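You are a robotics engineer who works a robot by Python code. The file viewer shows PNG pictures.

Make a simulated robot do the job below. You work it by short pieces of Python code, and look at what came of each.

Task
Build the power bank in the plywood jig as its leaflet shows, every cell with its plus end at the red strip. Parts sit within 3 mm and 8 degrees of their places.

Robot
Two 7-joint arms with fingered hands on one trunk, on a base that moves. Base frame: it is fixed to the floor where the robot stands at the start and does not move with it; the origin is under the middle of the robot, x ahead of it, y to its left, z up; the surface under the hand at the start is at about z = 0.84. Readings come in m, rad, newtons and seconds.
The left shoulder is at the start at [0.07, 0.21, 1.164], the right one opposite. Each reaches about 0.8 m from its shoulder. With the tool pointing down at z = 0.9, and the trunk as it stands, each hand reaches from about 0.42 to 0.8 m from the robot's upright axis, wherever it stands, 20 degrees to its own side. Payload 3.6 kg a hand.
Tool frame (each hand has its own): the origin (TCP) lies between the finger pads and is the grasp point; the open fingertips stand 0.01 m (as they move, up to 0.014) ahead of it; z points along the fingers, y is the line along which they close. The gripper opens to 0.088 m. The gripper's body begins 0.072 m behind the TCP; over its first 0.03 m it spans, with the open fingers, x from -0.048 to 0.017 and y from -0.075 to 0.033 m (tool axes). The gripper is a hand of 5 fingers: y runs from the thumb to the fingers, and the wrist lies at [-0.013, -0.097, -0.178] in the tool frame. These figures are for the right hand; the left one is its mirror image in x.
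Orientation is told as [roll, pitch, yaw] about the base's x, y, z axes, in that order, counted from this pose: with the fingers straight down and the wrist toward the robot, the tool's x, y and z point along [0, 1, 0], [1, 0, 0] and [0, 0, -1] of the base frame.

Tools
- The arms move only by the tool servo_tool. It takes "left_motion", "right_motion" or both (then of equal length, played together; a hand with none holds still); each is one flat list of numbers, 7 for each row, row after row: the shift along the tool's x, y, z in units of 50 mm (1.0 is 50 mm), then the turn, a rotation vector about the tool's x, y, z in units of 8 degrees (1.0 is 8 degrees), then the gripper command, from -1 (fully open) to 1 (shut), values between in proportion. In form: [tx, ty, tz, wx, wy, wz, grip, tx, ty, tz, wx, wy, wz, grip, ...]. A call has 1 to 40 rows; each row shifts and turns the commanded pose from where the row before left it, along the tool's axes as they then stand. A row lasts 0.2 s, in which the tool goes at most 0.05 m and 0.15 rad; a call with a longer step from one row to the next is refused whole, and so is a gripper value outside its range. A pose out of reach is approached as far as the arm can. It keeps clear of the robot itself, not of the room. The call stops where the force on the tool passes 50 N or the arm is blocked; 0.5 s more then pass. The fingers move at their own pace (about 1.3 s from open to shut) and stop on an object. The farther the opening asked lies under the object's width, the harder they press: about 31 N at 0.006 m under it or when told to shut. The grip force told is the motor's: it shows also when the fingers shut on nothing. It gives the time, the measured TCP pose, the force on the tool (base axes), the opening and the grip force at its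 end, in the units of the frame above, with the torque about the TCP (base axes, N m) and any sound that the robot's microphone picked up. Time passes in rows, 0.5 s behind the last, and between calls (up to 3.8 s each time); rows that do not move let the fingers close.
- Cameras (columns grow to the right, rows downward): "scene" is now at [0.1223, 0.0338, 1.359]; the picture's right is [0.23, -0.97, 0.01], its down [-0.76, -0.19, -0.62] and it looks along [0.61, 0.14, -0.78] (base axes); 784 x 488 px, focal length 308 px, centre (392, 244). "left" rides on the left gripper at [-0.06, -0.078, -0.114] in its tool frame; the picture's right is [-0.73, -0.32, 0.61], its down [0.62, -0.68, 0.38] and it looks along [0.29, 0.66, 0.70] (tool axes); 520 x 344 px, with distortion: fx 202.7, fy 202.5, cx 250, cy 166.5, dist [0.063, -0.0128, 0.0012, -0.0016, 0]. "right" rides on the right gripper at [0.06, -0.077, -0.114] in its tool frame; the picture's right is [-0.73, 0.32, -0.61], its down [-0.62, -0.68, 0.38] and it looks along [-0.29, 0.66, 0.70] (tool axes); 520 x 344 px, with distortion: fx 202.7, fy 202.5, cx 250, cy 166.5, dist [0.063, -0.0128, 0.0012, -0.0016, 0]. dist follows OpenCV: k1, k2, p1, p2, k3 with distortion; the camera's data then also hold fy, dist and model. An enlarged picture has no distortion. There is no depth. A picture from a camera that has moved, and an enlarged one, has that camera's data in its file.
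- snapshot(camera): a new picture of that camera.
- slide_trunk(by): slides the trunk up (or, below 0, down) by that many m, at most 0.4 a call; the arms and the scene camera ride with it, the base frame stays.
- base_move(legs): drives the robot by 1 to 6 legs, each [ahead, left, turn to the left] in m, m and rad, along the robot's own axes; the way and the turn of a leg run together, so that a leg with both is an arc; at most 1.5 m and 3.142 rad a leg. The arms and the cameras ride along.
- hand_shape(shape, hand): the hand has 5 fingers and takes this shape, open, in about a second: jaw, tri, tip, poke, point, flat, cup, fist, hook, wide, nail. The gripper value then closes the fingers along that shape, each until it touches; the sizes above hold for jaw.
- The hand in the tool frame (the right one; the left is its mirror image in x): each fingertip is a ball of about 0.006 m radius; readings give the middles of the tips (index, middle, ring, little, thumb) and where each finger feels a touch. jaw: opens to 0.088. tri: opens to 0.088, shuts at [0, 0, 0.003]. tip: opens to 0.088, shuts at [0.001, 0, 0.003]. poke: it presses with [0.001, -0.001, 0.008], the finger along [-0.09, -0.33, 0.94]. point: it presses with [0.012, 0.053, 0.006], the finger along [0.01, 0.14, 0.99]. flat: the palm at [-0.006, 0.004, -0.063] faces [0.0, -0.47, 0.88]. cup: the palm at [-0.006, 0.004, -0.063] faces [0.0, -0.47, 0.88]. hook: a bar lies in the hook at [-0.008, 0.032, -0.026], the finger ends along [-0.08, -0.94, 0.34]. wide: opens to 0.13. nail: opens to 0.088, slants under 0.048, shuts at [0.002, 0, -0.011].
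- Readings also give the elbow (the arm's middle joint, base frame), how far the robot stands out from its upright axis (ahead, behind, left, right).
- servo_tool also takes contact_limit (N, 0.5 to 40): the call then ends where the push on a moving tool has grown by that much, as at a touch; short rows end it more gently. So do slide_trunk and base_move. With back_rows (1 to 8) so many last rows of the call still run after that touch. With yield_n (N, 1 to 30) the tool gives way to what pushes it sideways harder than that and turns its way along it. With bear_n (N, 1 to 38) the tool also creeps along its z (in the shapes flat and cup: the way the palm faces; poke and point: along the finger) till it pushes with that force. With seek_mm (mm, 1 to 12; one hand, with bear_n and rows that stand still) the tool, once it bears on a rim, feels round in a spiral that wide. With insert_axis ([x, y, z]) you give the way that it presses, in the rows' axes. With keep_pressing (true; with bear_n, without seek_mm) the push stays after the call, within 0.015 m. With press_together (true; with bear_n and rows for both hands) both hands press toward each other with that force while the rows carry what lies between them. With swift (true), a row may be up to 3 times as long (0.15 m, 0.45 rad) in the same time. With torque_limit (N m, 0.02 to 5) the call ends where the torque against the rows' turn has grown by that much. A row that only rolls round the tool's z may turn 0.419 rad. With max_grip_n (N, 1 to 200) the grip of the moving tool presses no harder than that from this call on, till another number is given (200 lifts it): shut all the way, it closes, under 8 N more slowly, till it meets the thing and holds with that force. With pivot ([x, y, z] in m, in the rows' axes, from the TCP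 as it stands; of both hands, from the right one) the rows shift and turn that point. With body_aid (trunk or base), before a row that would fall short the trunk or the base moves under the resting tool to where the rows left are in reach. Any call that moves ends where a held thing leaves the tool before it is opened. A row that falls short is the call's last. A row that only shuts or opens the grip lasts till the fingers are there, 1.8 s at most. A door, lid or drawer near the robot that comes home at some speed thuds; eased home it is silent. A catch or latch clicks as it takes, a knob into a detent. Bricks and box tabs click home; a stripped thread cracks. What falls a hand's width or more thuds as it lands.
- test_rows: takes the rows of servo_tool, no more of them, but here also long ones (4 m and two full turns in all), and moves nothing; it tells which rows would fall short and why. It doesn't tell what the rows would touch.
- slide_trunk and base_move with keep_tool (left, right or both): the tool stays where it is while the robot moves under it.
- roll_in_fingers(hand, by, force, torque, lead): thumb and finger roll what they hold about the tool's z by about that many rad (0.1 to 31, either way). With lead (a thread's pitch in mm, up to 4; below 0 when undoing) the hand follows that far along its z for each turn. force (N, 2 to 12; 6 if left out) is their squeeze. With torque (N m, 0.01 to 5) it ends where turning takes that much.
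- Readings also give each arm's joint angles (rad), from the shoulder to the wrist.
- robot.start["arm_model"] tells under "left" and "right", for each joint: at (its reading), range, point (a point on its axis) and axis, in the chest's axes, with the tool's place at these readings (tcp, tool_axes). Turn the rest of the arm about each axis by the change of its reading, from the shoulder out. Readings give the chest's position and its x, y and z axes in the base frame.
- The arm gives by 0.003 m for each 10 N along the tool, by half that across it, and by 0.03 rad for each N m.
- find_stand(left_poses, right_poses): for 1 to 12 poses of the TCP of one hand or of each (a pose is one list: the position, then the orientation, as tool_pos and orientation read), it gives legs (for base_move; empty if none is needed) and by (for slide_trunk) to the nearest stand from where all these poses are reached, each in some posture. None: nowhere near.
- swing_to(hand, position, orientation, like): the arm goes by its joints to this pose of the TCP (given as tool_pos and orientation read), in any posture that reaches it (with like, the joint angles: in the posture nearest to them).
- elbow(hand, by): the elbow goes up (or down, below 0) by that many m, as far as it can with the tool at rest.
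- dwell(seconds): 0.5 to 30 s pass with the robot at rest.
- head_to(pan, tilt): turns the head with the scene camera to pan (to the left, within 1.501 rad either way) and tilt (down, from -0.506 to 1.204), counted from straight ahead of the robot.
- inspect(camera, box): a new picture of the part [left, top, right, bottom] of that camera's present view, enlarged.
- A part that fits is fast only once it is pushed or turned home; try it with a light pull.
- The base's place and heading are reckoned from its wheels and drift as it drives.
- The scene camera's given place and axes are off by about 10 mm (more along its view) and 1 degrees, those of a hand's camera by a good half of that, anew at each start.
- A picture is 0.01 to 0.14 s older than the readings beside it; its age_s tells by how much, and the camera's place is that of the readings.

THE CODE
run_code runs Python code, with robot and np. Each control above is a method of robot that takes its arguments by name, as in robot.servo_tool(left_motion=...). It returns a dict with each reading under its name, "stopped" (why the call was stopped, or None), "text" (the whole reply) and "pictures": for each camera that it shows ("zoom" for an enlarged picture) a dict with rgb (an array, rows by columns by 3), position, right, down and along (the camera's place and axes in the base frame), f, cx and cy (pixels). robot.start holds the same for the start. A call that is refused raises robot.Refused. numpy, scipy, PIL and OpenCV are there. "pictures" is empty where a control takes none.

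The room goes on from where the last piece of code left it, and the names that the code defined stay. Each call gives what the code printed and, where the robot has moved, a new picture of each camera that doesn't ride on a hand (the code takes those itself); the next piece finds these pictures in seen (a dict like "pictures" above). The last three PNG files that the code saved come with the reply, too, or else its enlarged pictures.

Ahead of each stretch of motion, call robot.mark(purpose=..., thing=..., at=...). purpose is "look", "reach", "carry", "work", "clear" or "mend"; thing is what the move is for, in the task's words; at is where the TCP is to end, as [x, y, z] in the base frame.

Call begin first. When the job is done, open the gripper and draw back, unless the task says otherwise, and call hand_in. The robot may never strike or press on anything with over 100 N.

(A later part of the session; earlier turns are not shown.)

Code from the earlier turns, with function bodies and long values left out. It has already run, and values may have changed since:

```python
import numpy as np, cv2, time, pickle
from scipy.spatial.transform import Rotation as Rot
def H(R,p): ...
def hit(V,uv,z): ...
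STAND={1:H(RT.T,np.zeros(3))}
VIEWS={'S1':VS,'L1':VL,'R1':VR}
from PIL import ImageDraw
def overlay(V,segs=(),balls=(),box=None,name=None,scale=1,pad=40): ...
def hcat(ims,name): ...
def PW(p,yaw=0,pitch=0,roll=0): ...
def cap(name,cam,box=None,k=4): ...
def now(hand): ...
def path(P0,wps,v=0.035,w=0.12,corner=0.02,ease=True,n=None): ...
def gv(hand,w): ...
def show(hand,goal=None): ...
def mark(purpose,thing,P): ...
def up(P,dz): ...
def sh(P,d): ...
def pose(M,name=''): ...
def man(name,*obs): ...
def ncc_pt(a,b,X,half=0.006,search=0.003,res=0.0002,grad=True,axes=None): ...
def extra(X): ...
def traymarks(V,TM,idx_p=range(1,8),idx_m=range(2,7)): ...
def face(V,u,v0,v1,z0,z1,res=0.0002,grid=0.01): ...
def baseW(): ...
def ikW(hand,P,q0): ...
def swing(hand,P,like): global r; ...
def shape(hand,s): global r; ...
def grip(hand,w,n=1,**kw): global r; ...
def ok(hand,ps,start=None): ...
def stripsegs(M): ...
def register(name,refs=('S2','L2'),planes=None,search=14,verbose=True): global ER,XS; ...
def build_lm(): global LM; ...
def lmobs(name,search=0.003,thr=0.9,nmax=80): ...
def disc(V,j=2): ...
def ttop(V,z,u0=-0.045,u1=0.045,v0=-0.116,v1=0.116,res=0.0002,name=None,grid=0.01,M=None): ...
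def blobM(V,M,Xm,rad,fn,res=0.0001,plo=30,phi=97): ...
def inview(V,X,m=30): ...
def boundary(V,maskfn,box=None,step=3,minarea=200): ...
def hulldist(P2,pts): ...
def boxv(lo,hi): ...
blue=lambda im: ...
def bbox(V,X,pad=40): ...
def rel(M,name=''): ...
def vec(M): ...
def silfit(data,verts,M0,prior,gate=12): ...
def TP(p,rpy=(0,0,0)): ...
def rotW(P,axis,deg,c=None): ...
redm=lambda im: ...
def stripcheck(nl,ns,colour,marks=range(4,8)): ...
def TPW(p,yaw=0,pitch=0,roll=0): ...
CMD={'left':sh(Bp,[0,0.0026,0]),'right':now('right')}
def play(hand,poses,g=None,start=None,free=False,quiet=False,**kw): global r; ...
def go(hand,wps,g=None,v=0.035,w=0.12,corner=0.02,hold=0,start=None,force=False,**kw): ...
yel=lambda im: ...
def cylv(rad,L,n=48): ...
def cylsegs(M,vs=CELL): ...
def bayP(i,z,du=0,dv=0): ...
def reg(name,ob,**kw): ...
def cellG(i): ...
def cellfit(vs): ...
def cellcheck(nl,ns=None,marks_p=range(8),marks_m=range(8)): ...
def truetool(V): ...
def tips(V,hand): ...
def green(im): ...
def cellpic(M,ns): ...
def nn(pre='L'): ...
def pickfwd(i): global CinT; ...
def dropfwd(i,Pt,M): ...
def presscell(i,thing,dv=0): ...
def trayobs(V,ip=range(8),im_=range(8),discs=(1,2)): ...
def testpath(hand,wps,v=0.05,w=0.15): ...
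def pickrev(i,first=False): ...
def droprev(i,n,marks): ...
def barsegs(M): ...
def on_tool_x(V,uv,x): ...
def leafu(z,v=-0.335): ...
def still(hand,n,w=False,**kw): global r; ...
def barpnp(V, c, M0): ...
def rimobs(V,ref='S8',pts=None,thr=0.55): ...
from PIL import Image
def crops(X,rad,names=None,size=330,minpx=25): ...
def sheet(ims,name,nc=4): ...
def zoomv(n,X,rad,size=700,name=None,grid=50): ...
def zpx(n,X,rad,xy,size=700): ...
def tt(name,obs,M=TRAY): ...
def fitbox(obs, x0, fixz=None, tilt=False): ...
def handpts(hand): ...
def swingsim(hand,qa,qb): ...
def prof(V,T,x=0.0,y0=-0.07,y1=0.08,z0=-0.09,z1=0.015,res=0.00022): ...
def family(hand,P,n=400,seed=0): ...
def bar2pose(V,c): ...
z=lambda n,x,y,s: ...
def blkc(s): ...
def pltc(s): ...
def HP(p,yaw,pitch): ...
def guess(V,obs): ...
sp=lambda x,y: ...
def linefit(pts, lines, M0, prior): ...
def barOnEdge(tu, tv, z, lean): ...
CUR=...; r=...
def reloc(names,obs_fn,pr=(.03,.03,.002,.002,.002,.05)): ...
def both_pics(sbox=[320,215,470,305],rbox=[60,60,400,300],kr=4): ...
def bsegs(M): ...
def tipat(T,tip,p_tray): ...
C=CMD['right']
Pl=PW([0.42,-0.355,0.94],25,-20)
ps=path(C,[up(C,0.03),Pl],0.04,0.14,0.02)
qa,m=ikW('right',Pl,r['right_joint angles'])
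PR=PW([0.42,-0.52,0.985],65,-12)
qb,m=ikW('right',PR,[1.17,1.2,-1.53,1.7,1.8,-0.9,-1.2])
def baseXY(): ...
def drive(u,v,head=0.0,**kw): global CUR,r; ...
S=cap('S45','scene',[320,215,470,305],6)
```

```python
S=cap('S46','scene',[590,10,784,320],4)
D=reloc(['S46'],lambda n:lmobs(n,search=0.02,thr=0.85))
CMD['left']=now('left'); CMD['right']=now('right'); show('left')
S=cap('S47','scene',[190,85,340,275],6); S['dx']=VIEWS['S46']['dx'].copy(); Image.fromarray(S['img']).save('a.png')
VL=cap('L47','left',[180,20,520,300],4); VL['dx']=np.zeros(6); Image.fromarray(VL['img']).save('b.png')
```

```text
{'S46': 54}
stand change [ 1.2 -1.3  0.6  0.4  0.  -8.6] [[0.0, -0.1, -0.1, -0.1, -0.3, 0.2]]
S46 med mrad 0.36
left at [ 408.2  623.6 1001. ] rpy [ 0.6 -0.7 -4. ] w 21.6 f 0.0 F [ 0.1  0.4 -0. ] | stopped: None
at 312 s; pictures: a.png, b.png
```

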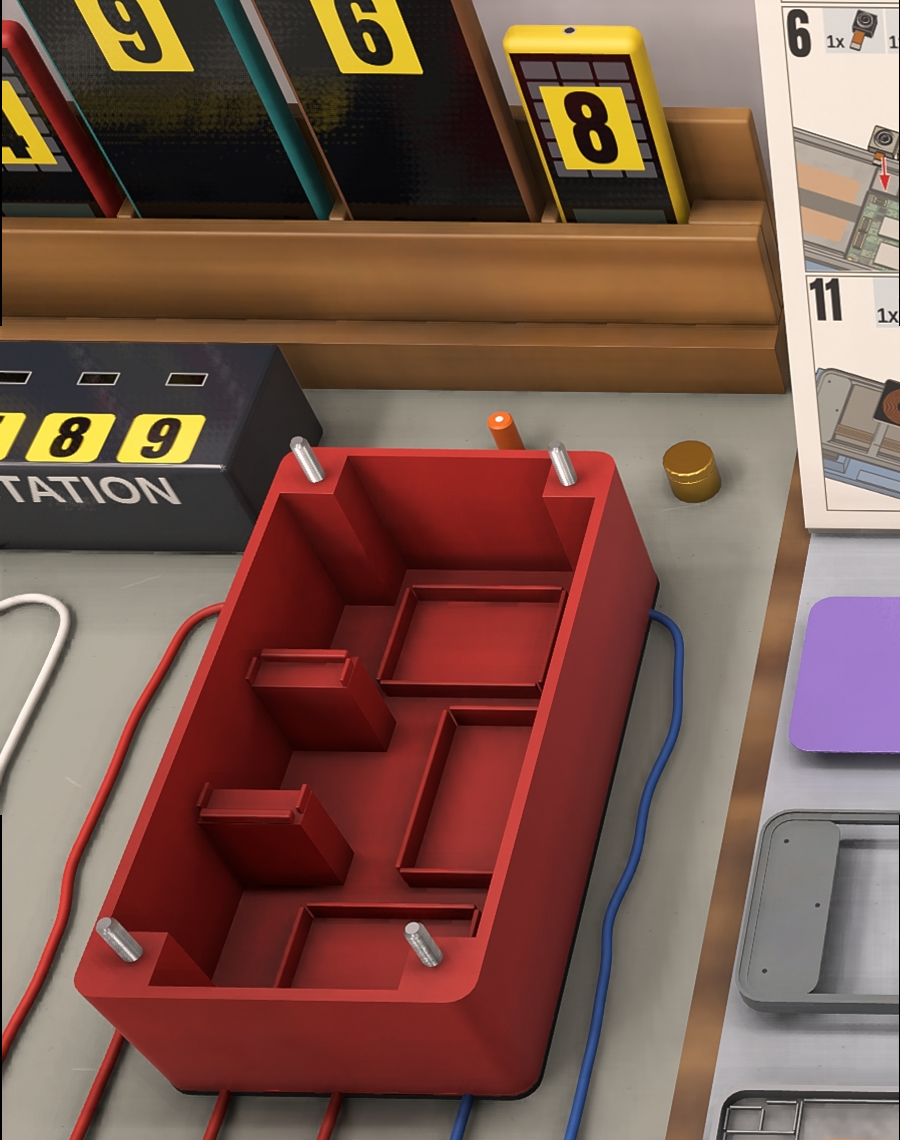

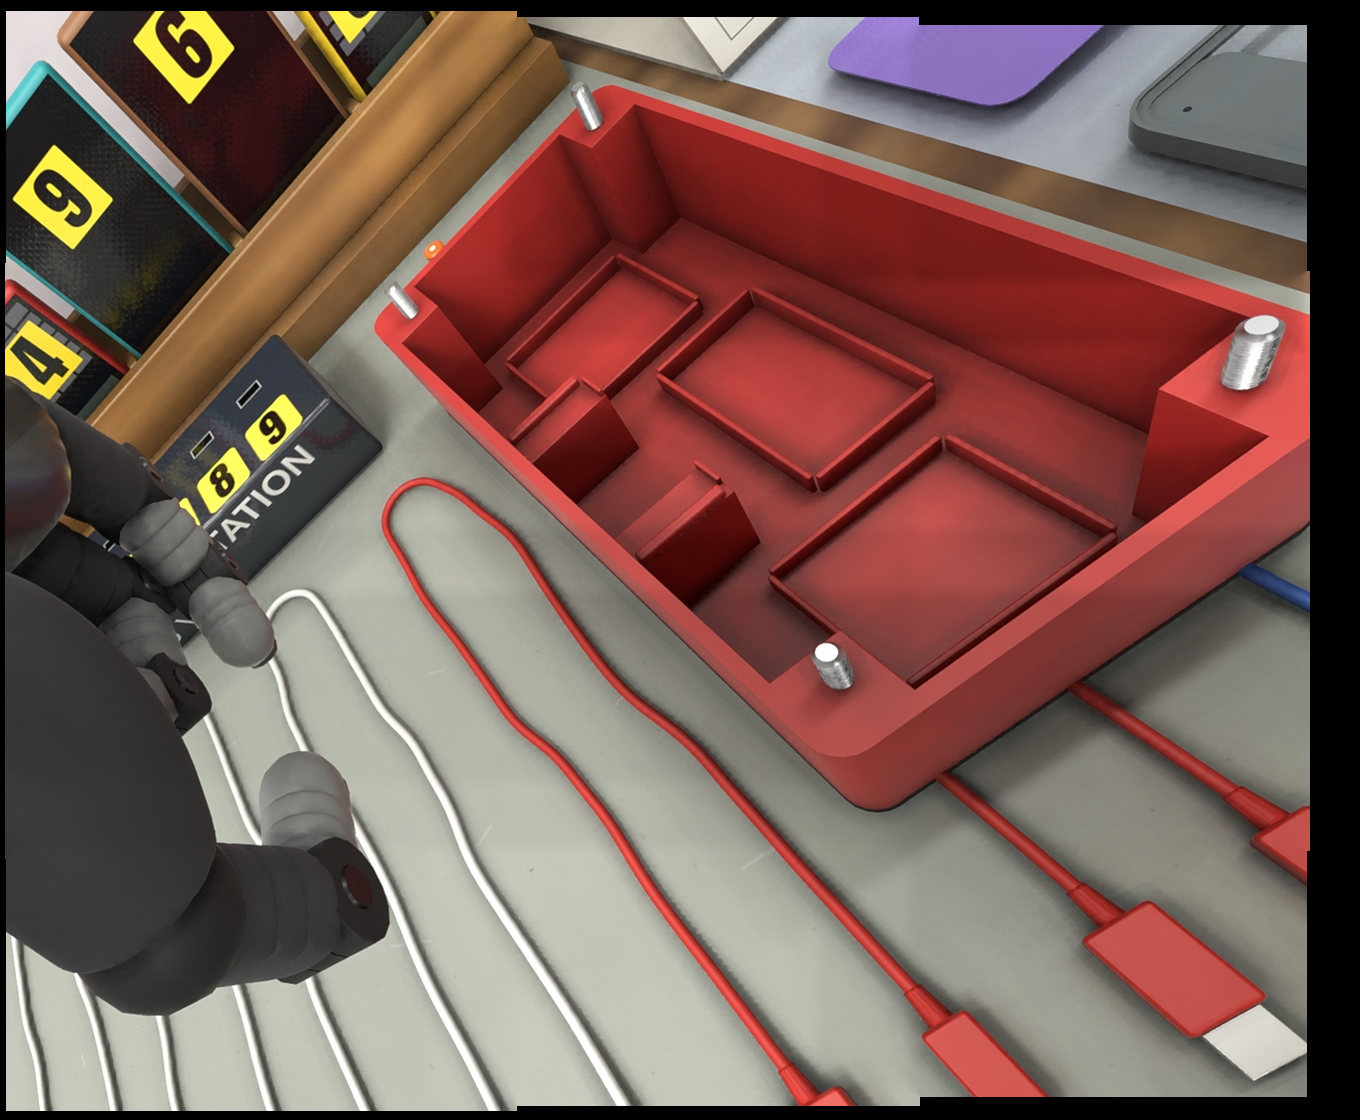

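```python
S=VIEWS['S47']; VL=VIEWS['L47']; I4=np.eye(4); A=lambda *p:np.array(p,float)
Xo=tt('orange top',[(S,A(499.5,419)),(VL,A(432.5,249)),(VIEWS['S44'],A(258,467))],I4)
Xo=tt('orange top',[(S,A(499.5,419)),(VL,A(432.5,249))],I4)
tt('pin back right top',[(S,A(557,446)),(VL,A(579,87))],I4); tt('pin back left top',[(S,A(298,442)),(VL,A(396,288))],I4)
tt('pin back right base',[(S,A(569,480)),(VL,A(592,123))],I4)
tt('pin front left top',[(S,A(105,926)),(VL,A(826,653))],I4)
tt('rim inner back right',[(S,A(594,498)),(VL,A(636,106))],I4)
tt('station top back right',[(S,A(277,346)),(VL,A(275,336))],I4)
tt('rack base corner top',[(S,A(775,343)),(VL,A(555,43))],I4)
tt('rack base corner bottom',[(S,A(785,393)),(VL,A(571,78))],I4)
tt('rack slot divider',[(S,A(546,222)),(VL,A(352,110))],I4)
tt('phone 6 top right',[(S,A(338,218)),(VL,A(238,243))],I4)
print('box back edge',hit(S,A(450,449),0.9),'knob',hit(S,A(688,458),0.855))
```

```text
orange top [672.5 510.  860.4] res [1.6 1.2 0.8]
orange top [671.4 510.  861.2] res [1.1 0.9]
pin back right top [593.5 453.8 919.8] res [0.4 0.4]
pin back left top [592.3 543.1 920. ] res [4.5 3.9]
pin back right base [594.1 454.6 904. ] res [0.6 0.5]
pin front left top [394.3 545.2 919.9] res [0.6 0.8]
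rim inner back right [584.4 443.7 903.8] res [1.8 1.7]
station top back right [683.5 591.2 885.6] res [2.  1.4]
rack base corner top [709.3 404.5 866. ] res [5.2 4.1]
rack base corner bottom [706.9 404.7 844.9] res [0. 0.]
rack slot divider [732.9 490.3 907.1] res [1.  0.7]
phone 6 top right [734.3 572.7 906.4] res [0.6 0.4]
box back edge [0.6131 0.5026 0.9   ] knob [0.6577 0.4345 0.855 ]
at 312 s; pictures: none, as the robot has not moved
```

```python
print('upper step bottom',hit(S,A(500,322),0.8655),'base top edge',hit(S,A(500,340),0.8655),'base bottom',hit(S,A(500,391),0.8415),'upper top edge',hit(S,A(500,238),0.906))
k=900/1500
T26=truetool(VIEWS['R26']); 
for nm_,a,b in (('PIP',sp(598,295),(810,358)),('DIP',sp(570,368),(757,410)),('thumb IP',sp(665,563),(712,549)),('mid DIP',sp(700,410),(820,452))):
    tt(nm_,[(VIEWS['S35'],a),(VIEWS['R26'],A(*b))],T26)
print(VIEWS['R26']['rd']['right_fingertips'])
poses=[PW([0.6715,0.51,0.86],y,p) for y,p in ((0,0),(0,-5),(20,0),(30,0),(20,-5))]
for P in poses: q,m=ikW('left',P,r['left_joint angles']); print(np.round(q,2),round(m,2))
```

```text
upper step bottom [0.7242 0.52   0.8655] base top edge [0.7133 0.5176 0.8655] base bottom [0.7105 0.5249 0.8415] upper top edge [0.7238 0.5067 0.906 ]
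PIP [  8.9  26.9 -25.9] res [0.7 0.8]
DIP [ 7.5 19.5 -7.9] res [0.1 0.1]
thumb IP [  6.8 -21.6 -12.7] res [0.6 0.8]
mid DIP [  1.6   0.9 -30.8] res [1.  1.3]
[[0.0004, 0.0118, 0.0031], [-0.0068, -0.0029, -0.0392], [-0.0209, -0.0065, -0.0472], [-0.0306, -0.0076, -0.0518], [0.0003, -0.0139, 0.0013]]
[ 1.36  0.57 -1.76  0.85  1.37 -0.61  0.44] 0.4
[ 1.36  0.63 -1.77  0.96  1.19 -0.52  0.62] 0.51
[ 1.37  0.53 -1.76  0.89  1.04 -0.78  1.02] 0.44
[ 1.37  0.49 -1.76  0.86  0.98 -0.89  1.21] 0.41
[ 1.35  0.59 -1.76  1.    0.88 -0.74  1.18] 0.55
at 312 s; pictures: none, as the robot has not moved
```

```python
GO=PW([0.6715,0.510,0.8608-0.0035+0.003],0,0)
mark('reach','orange cylinder',GO)
shape('left','tip')
go('left',[PW([0.62,0.525,0.985],0),up(GO,0.09),up(GO,0.022)],g=gv('left',0.022),v=0.04,corner=0.04)
VL=cap('L48','left',[160,100,400,300],6); VL['dx']=np.zeros(6); Image.fromarray(VL['img']).save('a.png'); print(r['left_fingertips'],r['left_joint angles'])
```

```text
tip 0.0773 [[-0.0006, 0.0482, 0.0021], [0.0069, -0.0032, -0.0403], [0.021, -0.0059, -0.0469], [0.0305, -0.0074, -0.0522], [-0.0005, -0.0491, 0.0021]]
left at [673.3 510.9 882.1] rpy [ 0.1 -0.  -0. ] w 22.1 f 0.1 F [ 0.4 -0.8 -1.1] err [ 1.8  0.9 -0.2] mm [ 0.09 -0.   -0.  ] deg | stopped: None
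    left joints allow a turn about the tool's z of: [0.175, -1.047]
[[-0.0008, 0.0164, 0.0032], [0.0073, -0.0029, -0.0385], [0.021, -0.0053, -0.0457], [0.0305, -0.0074, -0.0522], [0.0005, -0.0173, 0.0023]] [1.415, 0.559, -1.78, 0.857, 1.388, -0.649, 0.44]
at 316 s; pictures: scene, a.png
```

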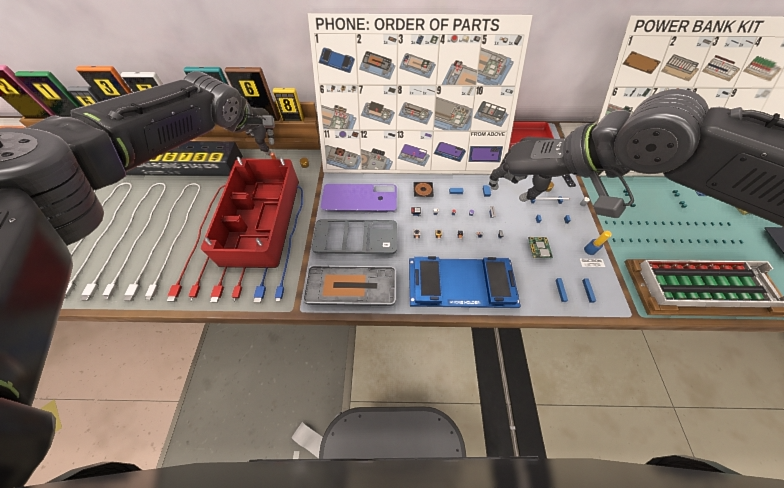

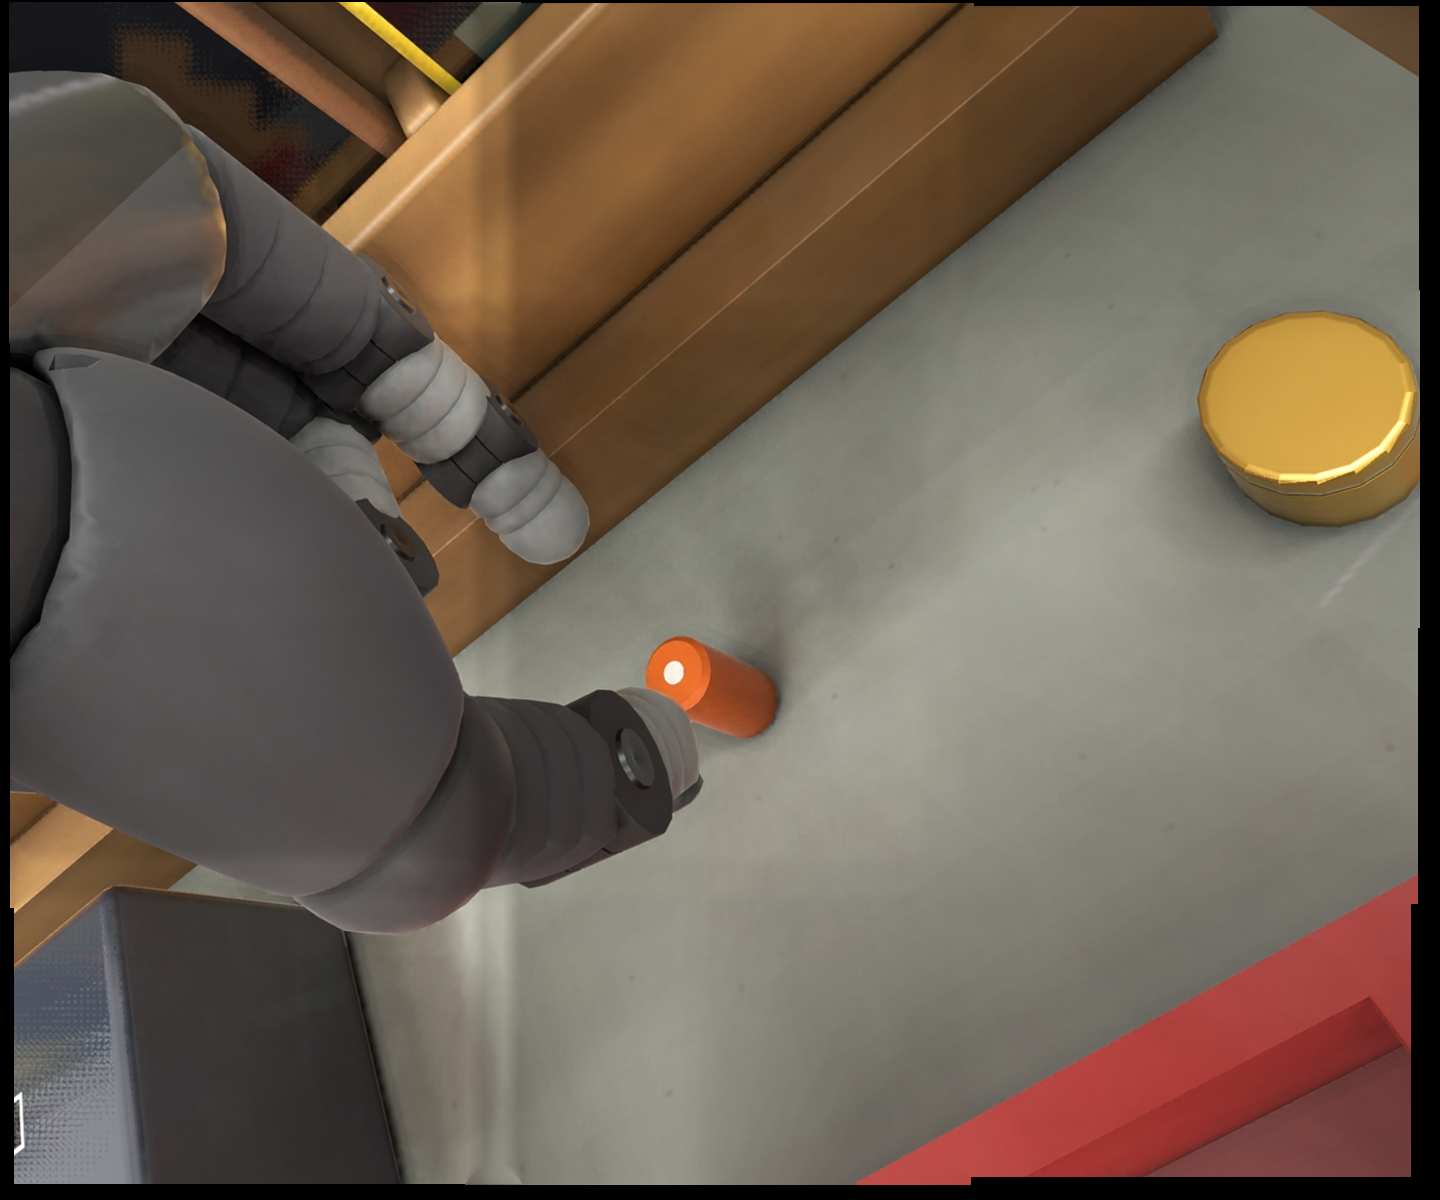

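```python
V=VIEWS['L48']; S2=cap('S48','scene',[240,125,310,175],6); S2['dx']=VIEWS['S46']['dx'].copy()
Xo=tt('dot',[(V,A(674,672)),(VIEWS['L47'],A(432.5,249))],I4); Xo2=tt('dot',[(V,A(674,672)),(VIEWS['L47'],A(432.5,249)),(VIEWS['S47'],A(499.5,419))],I4)
def cyl(c,rad,h,n=24):
    a=np.linspace(0,2*np.pi,n+1); ring=np.stack([np.cos(a),np.sin(a),0*a],1)*rad; return [np.array(c)+ring,np.array(c)+ring-[0,0,h]]
hcat([overlay(V,cyl(Xo2,0.0048,Xo2[2]-0.8415),balls=[(p,0.0058) for p in tips(V,'left')[[0,4]]],scale=2.2),overlay(S2,cyl(Xo2,0.0048,0.02),balls=[(p,0.0058) for p in tips(V,'left')[[0,4]]],scale=3.5)],'a.png')
print(np.round(tips(V,'left')[[0,4]]*1000,1))
```

```text
dot [670.9 510.  861.1] res [1.  0.3]
dot [671.  510.  861.4] res [1.  0.8 1.3]
[[689.  510.4 878.8]
 [655.3 511.8 879.8]]
at 316 s; pictures: a.png
```

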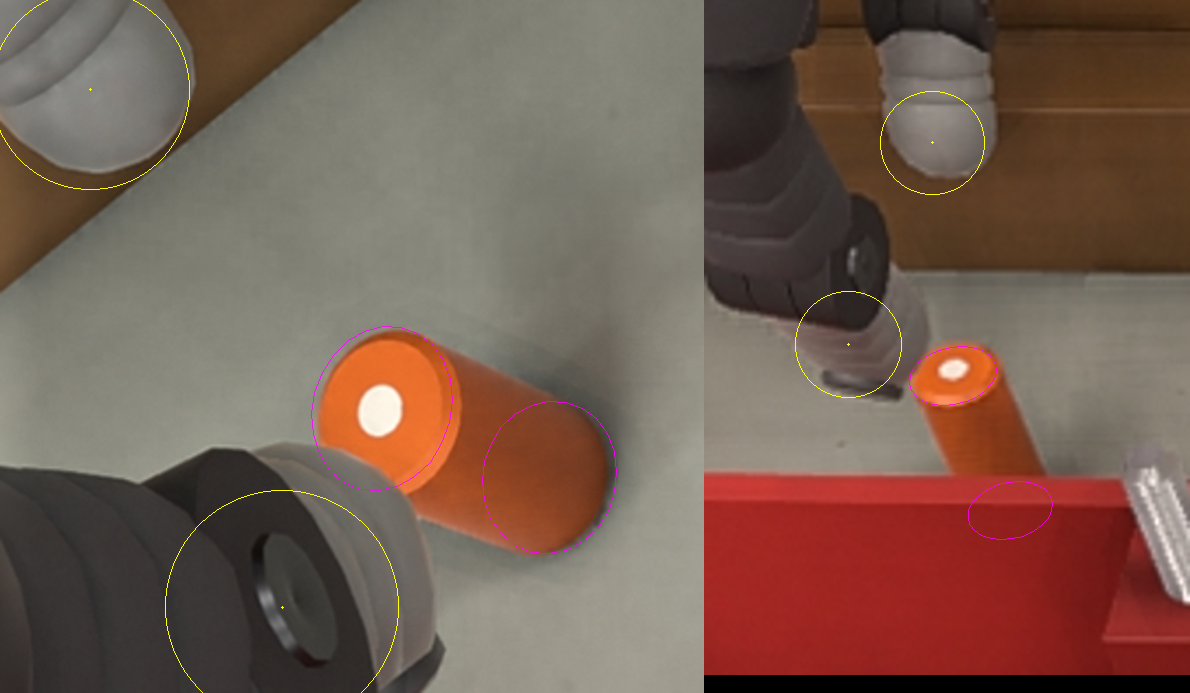

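```python
CMD['left']=truetool(V)
GO=PW([0.6714,0.5107,0.8596],0,0)
play('left',[up(GO,0.016),up(GO,0.009),up(GO,0.003),GO,GO],contact_limit=3)
V=cap('L49','left',[210,160,330,260],6); V['dx']=np.zeros(6); S2=cap('S49','scene',[240,125,310,175],6); S2['dx']=VIEWS['S46']['dx'].copy()
hcat([overlay(V,cyl(Xo2,0.0048,0.02),balls=[(p,0.0058) for p in tips(V,'left')[[0,4]]],scale=2.2),overlay(S2,cyl(Xo2,0.0048,0.02),balls=[(p,0.0058) for p in tips(V,'left')[[0,4]]],scale=3.5)],'a.png')
print(np.round(tips(V,'left')[[0,4]]*1000,1))
```

```text
left at [670.1 509.4 861.5] rpy [ 0.1 -0.1  0.2] w 22.1 f 0.1 F [ 1.  -0.6  0.1] err [-1.3 -1.3  1.9] mm [ 0.09 -0.06  0.23] deg | stopped: None
    left joints allow a turn about the tool's z of: [0.0, -0.873]
[[689.8 509.9 858.2]
 [656.1 510.9 859.1]]
at 318 s; pictures: scene, a.png
```

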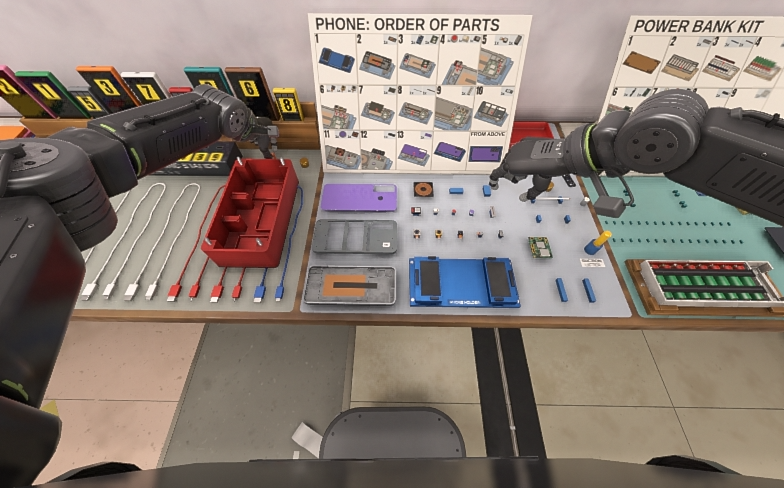

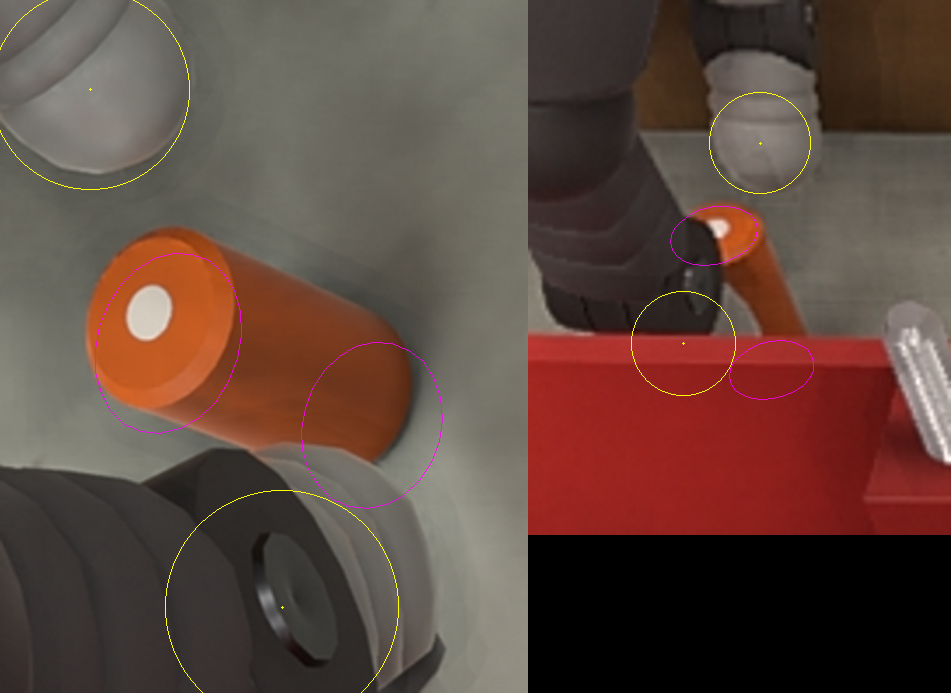

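```python
P=up(CMD['left'],-0.002)
play('left',[P,P],contact_limit=3)
grip('left',None,n=2,max_grip_n=5)
mark('carry','orange cylinder',TPW([-6.2,-86.7,25]))
play('left',[up(P,0.003),up(P,0.010),up(P,0.018),up(P,0.022)])
V=cap('L50','left',[210,160,330,260],6); V['dx']=np.zeros(6); S2=cap('S50','scene',[240,125,310,175],6); S2['dx']=VIEWS['S46']['dx'].copy()
hcat([Image.fromarray(V['img']),Image.fromarray(S2['img']).resize((840,600),Image.BICUBIC)],'a.png'); print(r['left_fingertips'])
```

```text
left at [670.9 509.8 859.7] rpy [ 0.1 -0.1  0.2] w 22.1 f 0.2 F [ 1.2 -0.3 -0.4] err [-0.5 -0.9  2.1] mm [ 0.09 -0.06  0.23] deg | stopped: None
    left joints allow a turn about the tool's z of: [0.0, -0.873]
left at [670.8 509.8 859.7] rpy [ 0.  -0.   0.5] w 4.5 f 3.0 F [-0.6 -0.1  0.4] | stopped: None
    left_touch: [[0.0006, 0.0047, 0.0035], -, -, -, [0.0014, -0.0044, 0.0032]]
    left joints allow a turn about the tool's z of: [0.0, -0.873]
    tips [[-0.5, 7.9, 3.8], [7.0, -3.1, -43.3], [21.0, -4.9, -50.9], [30.9, -6.0, -56.3], [0.5, -8.9, 2.8]]
left at [672.6 511.3 880. ] rpy [ 0.  -0.   0.5] w 4.1 f 2.9 F [-0.3  0.7  0.3] err [1.2 0.6 0.4] mm [ 0.03 -0.    0.46] deg | stopped: None
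    left_touch: [[0.0014, 0.005, 0.0036], -, -, -, [0.0009, -0.0048, 0.0033]]
    left joints allow a turn about the tool's z of: [0.175, -1.047]
[[-0.0005, 0.0079, 0.0038], [0.0066, -0.0025, -0.045], [0.021, -0.0049, -0.0509], [0.0309, -0.006, -0.0563], [0.0005, -0.0089, 0.0028]]
at 321 s; pictures: scene, a.png
```

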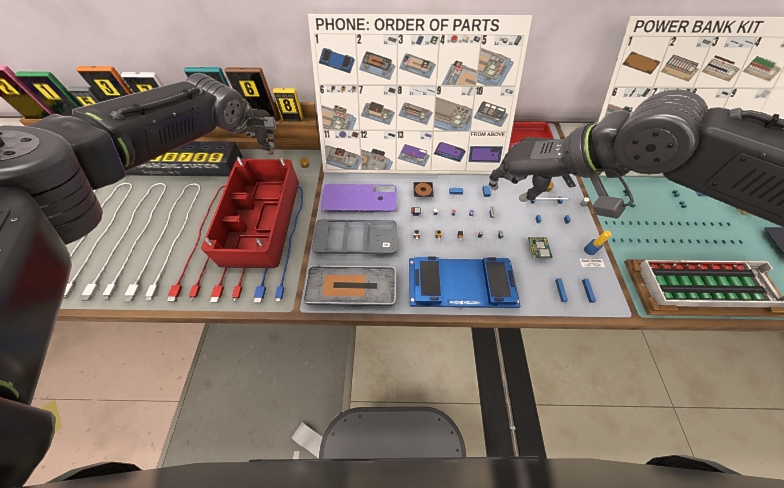

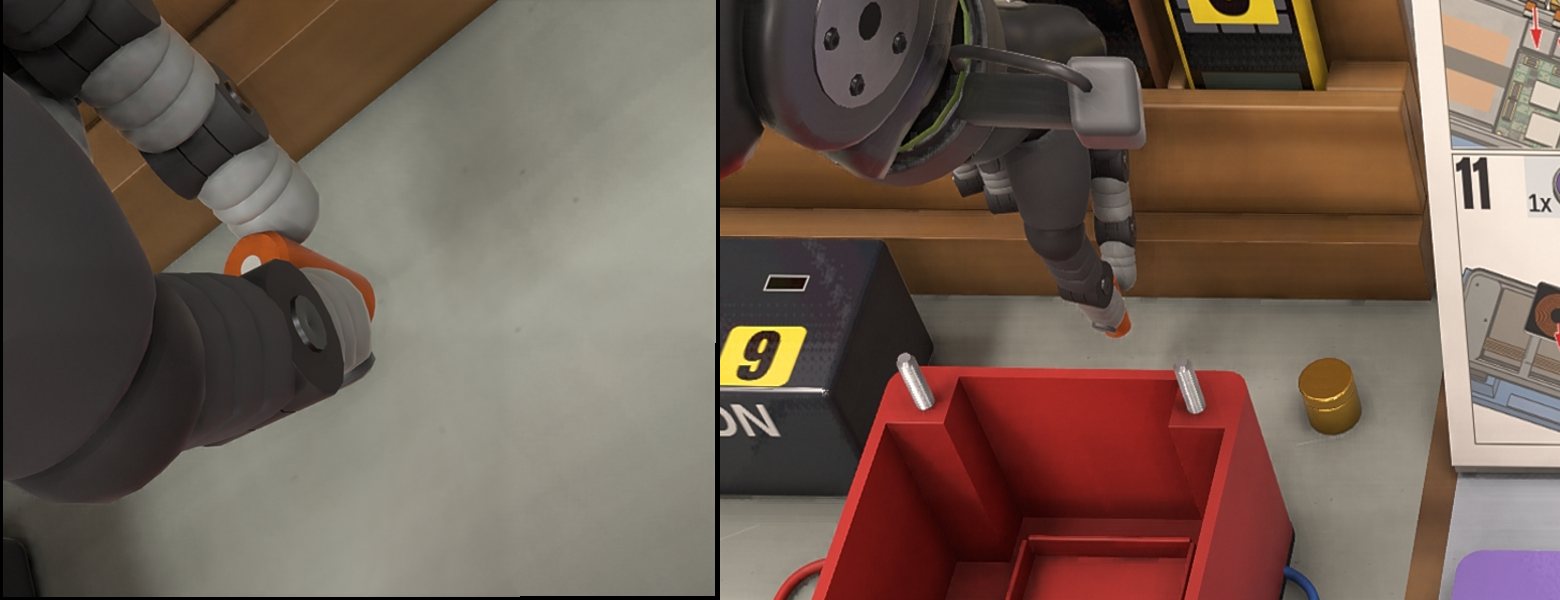

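```python
go('left',[PW([0.668,0.511,0.965],0),PW([0.46,0.53,0.962],0)],v=0.03,corner=0.04,free=True)
V=cap('L51','left',[210,160,330,260],6); V['dx']=np.zeros(6)
print(r['left_joint angles'])
if 'left_touch' in r['text'] and not r['stopped']:
    mark('reach','port plate',[0.447,-0.816,0.856])
    drive(-0.03,-0.565)
    V2=cap('L52','left',[210,160,330,260],6); V2['dx']=np.zeros(6)
    hcat([Image.fromarray(V['img']),Image.fromarray(V2['img'])],'a.png')
```

```text
left at [459.2 527.9 961.7] rpy [ 0.  -0.   0.5] w 3.9 f 3.3 F [-0.3 -0.1  0.1] err [-0.8 -2.1 -0.3] mm [ 0.03 -0.    0.46] deg | stopped: None
    left_touch: [[0.0014, 0.0056, 0.004], -, -, -, [0.0003, -0.0045, 0.0031]]
    left joints allow a turn about the tool's z of: [2.094, -1.571]
[1.625, 1.29, -1.841, 2.073, 0.932, -0.953, 1.0]
stopped None
[[ 0.999 -0.036  0.002 -0.028]
 [ 0.036  0.999  0.    -0.572]
 [-0.002 -0.     1.     1.204]
 [ 0.     0.     0.     1.   ]]
left at [ 461.5 -252.2  961.6] rpy [-0. -0.  1.] w 4.9 f 2.8 F [ 0.9  0.4 -0.2] | stopped: None
    left_touch: [[0.0017, 0.004, 0.0035], -, -, -, [0.0018, -0.0038, 0.0034]]
right at [ 460.2 -749.1  984.4] rpy [-10.7  -5.3  66.7] w 35.9 f 0.1 F [ 0.8  0.7 -0.2] | stopped: None
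    left_touch: [[0.0017, 0.004, 0.0035], -, -, -, [0.0018, -0.0038, 0.0034]]
at 329 s; pictures: scene, a.png
```

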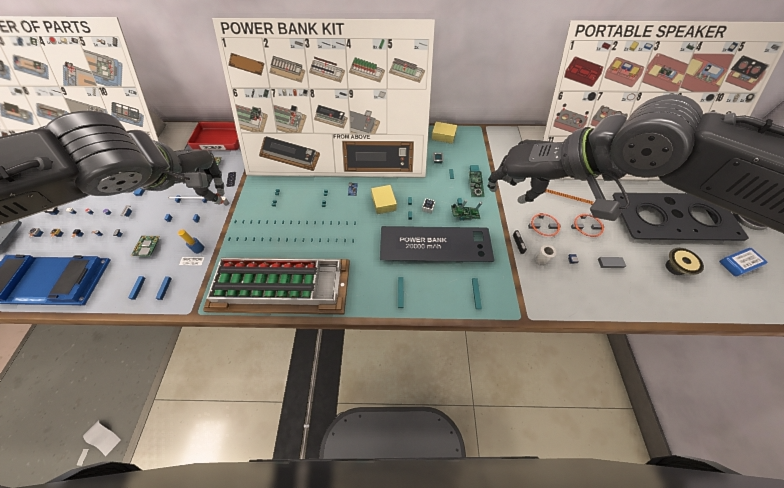

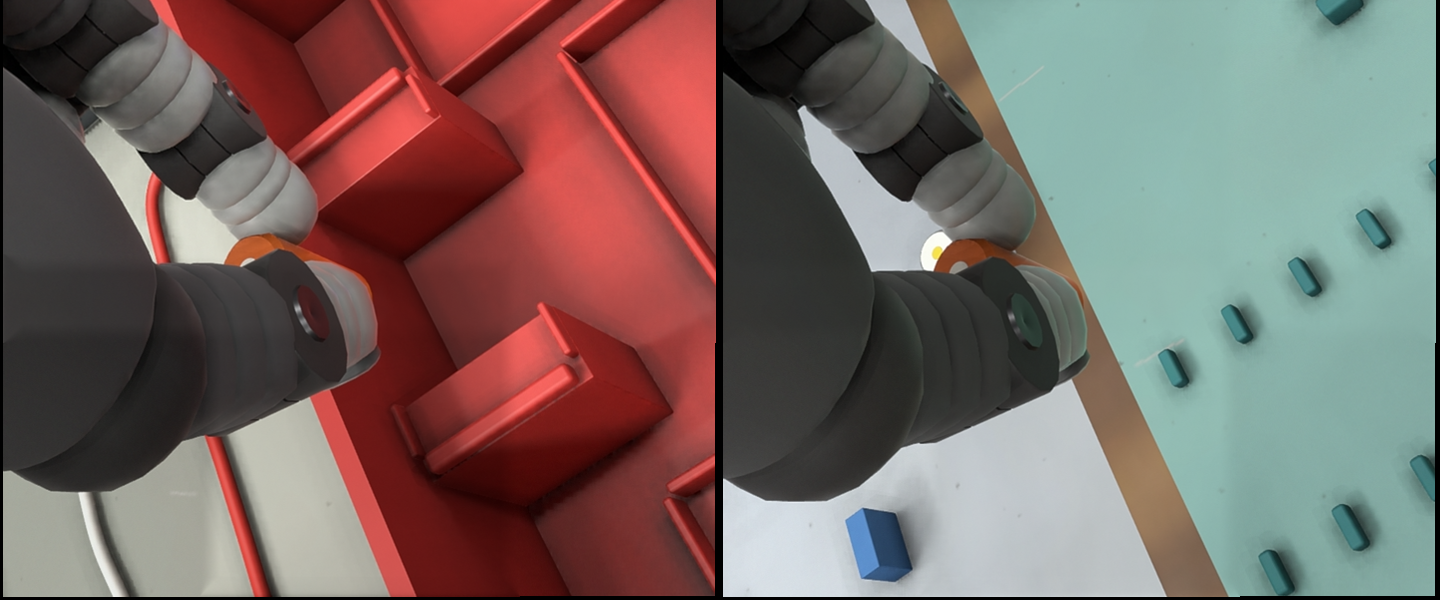

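```python
ims=[]
for n in ('L50','L51','L52'):
    I=Image.fromarray(VIEWS[n]['img']).crop([200,180,400,380]).resize((500,500),Image.BICUBIC); d_=ImageDraw.Draw(I,'RGBA')
    for x in range(0,500,50): d_.line([(x,0),(x,500)],fill=(255,255,0,60)); d_.line([(0,x),(500,x)],fill=(255,255,0,60))
    ims.append(I)
hcat(ims,'a.png')
S=cap('S51','scene',[195,15,560,320],4); VL=cap('L53','left',[130,0,520,344],3); VR=cap('R35','right',[0,0,400,344],3)
D=reloc(['S51','L53','R35'],lambda n:lmobs(n,search=0.015,thr=0.88))
CMD['left']=now('left'); CMD['right']=now('right'); show('left'); print(np.round(baseW(),3))
S=cap('S52','scene',[195,175,245,220],6); S['dx']=VIEWS['S51']['dx'].copy(); Image.fromarray(S['img']).resize((900,810),Image.BICUBIC).save('b.png')
```

```text
{'S51': 107, 'L53': 90, 'R35': 87}
stand change [ -1.5   4.5  -0.3   0.4  -0.6 -12.5] [[0.3, -0.1, 0.5, -0.7, 0.1, -0.5], [-0.3, -0.9, -0.1, -0.3, -0.0, 0.5], [-0.9, -0.8, -0.2, 0.4, 0.8, -2.1]]
S51 med mrad 0.09
L53 med mrad 0.31
R35 med mrad 0.37
left at [ 463.4 -254.3  961.7] rpy [-0.  -0.   0.3] w 4.9 f 2.8 F [ 0.9  0.4 -0.2] | stopped: None
    left_touch: [[0.0017, 0.004, 0.0035], -, -, -, [0.0018, -0.0038, 0.0034]]
[[ 1.    -0.023  0.001 -0.03 ]
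 [ 0.023  1.    -0.    -0.568]
 [-0.001  0.     1.     1.203]
 [ 0.     0.     0.     1.   ]]
at 329 s; pictures: a.png, b.png
```

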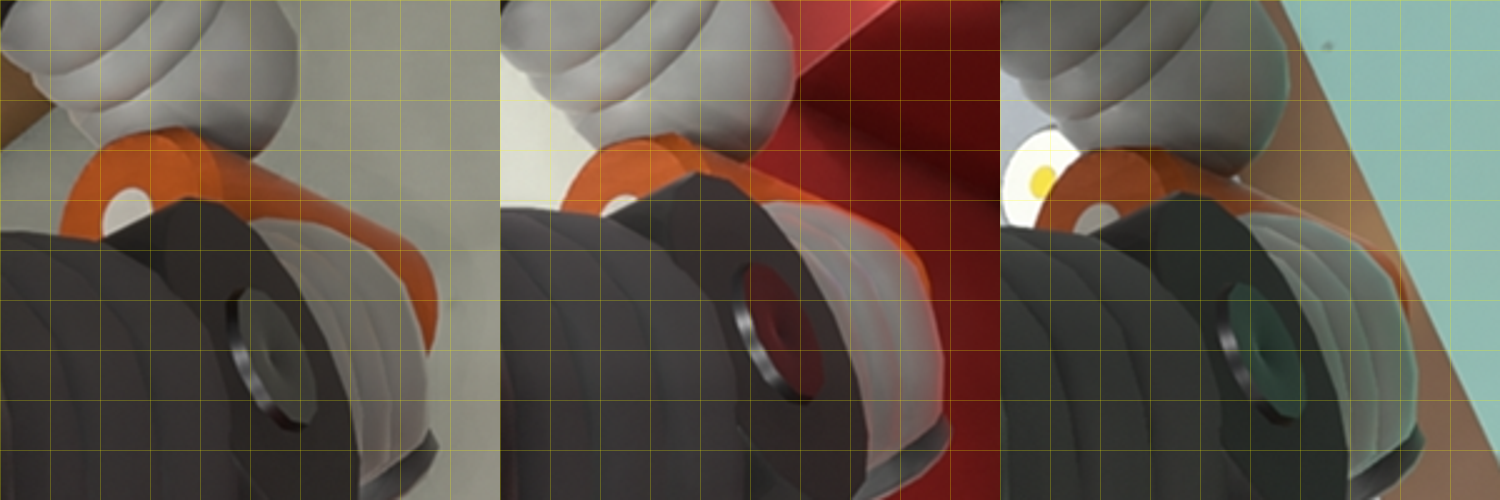

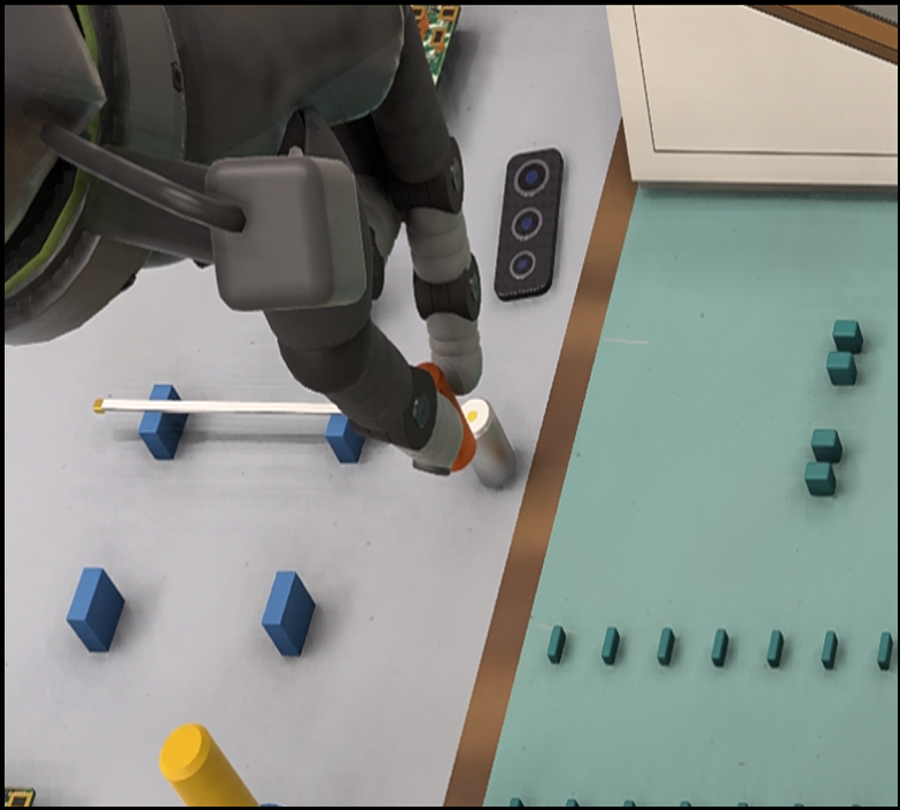

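```python
PO=PW([0.530,-0.250,0.8597],0,0)
mark('carry','orange cylinder',PO)
go('left',[PW([0.528,-0.250,0.905],0),up(PO,0.006)],v=0.03,corner=0.03)
play('left',[up(PO,z_) for z_ in (0.003,0.001,-0.001,-0.002)],contact_limit=2.5)
V=cap('L54','left',[160,60,460,300],4); reg('L54',lmobs('L54')); pose(truetool(V))
S=cap('S53','scene',[215,175,275,225],6); S['dx']=VIEWS['S51']['dx'].copy()
hcat([Image.fromarray(V['img']).crop([200,350,700,800]).resize((800,720),Image.BICUBIC),Image.fromarray(S['img']).resize((720,600),Image.BICUBIC)],'a.png')
```

```text
left at [ 531.  -250.3  872.2] rpy [-0.  -0.   0.3] w 1.3 f 5.0 F [-0.2  0.4 -1. ] err [ 1.  -0.3  6.5] mm [-0.   -0.04  0.32] deg | stopped: stopped in row 6 (left hand): the held thing left the tool; the commanded pose is now the measured one
    left joints allow a turn about the tool's z of: [0.349, -1.92]
    stopped in row 6 (left hand): the held thing left the tool; the commanded pose is now the measured one
left at [ 530.3 -250.5  859.3] rpy [-0.  -0.   0.3] w 1.3 f 5.0 F [-0.6  0.6  0.3] err [ 0.3 -0.5  1.6] mm [-0.   -0.04  0.32] deg | stopped: None
    left joints allow a turn about the tool's z of: [0.349, -1.92]
reg L54 8 mrad med 0.47 max 10.62 dx [-0.3  0.1  0.2  0.2 -0.3 -1. ]
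 [ 531.1 -251.4  858.7] rpy [179.93  -0.08  90.43]
at 332 s; pictures: scene, a.png
```

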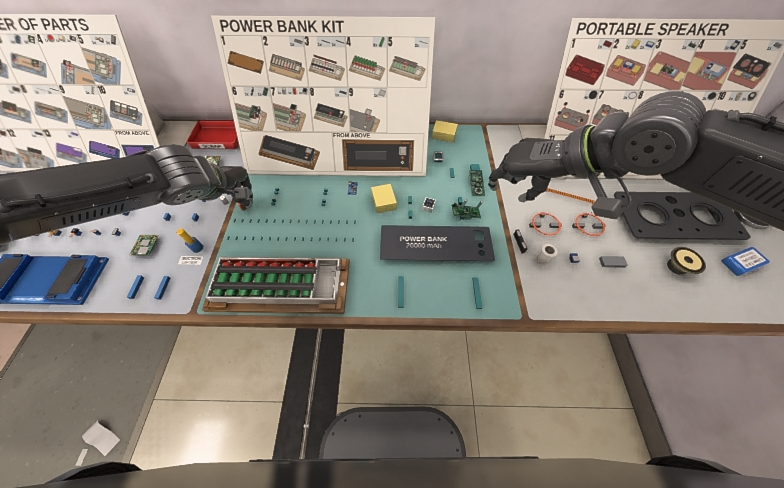

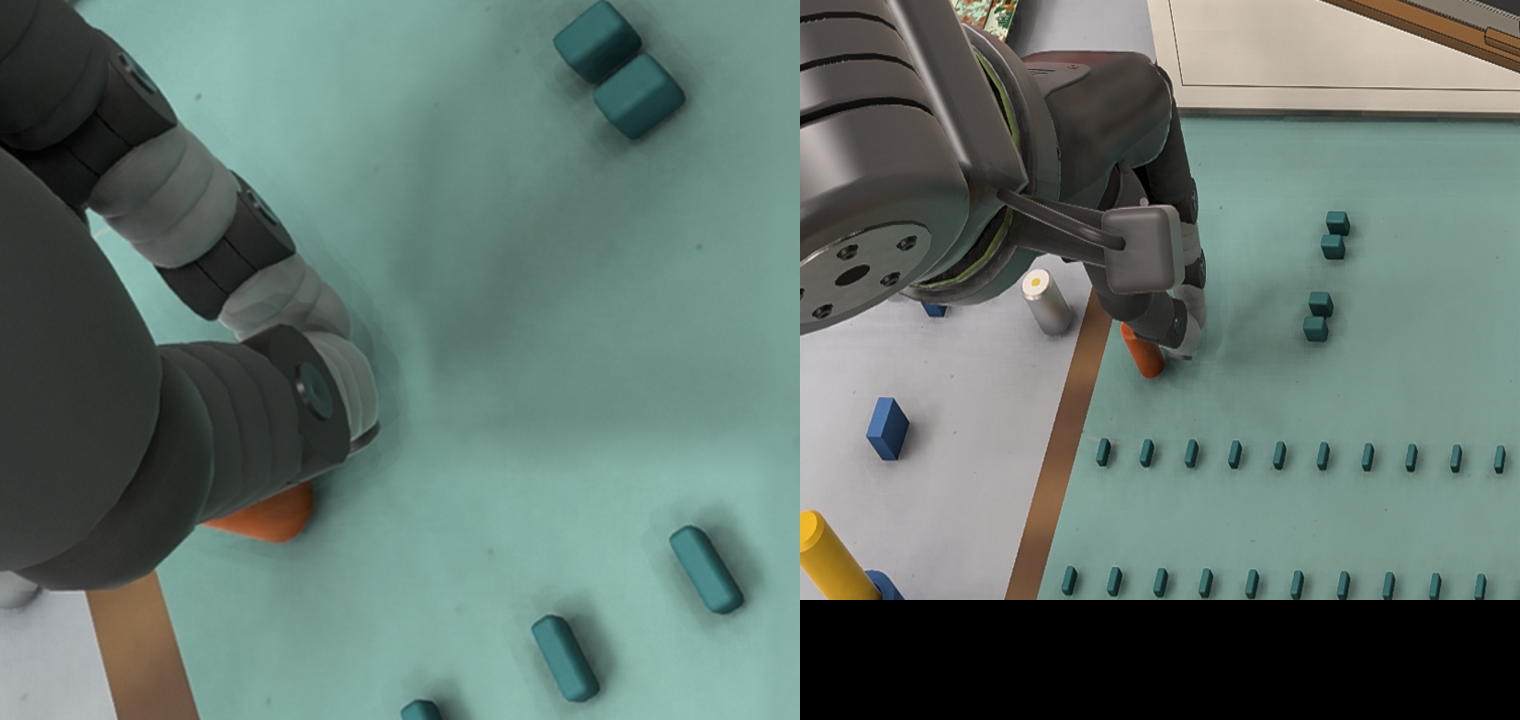

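```python
CMD['left']=now('left'); P=sh(CMD['left'],[0,-0.003,0.006]); PW_=PW([0.522,-0.236,0.905],0)
mark('clear','orange cylinder',PW_)
go('left',[P,up(P,0.03),PW_],v=0.02,corner=0.01)
V=cap('L55','left',[160,60,460,300],4); reg('L55',lmobs('L55')); pose(truetool(V))
S=cap('S54','scene',[215,175,275,225],6); S['dx']=VIEWS['S51']['dx'].copy()
hcat([Image.fromarray(V['img']).crop([200,350,700,800]).resize((800,720),Image.BICUBIC),Image.fromarray(S['img']).resize((720,600),Image.BICUBIC)],'a.png')
```

```text
left at [ 523.5 -236.   904.5] rpy [ 0.1 -0.  -0.1] w 1.3 f 5.5 F [0.5 0.2 0.4] err [ 1.5  0.  -0.5] mm [ 0.11 -0.04 -0.09] deg | stopped: None
    left joints allow a turn about the tool's z of: [0.349, -1.92]
reg L55 9 mrad med 0.32 max 6.27 dx [-0.5  0.9  0.6 -0.6 -0.  -0.8]
 [ 523.  -236.2  903.4] rpy [-179.99   -0.02   89.92]
at 333 s; pictures: scene, a.png
```

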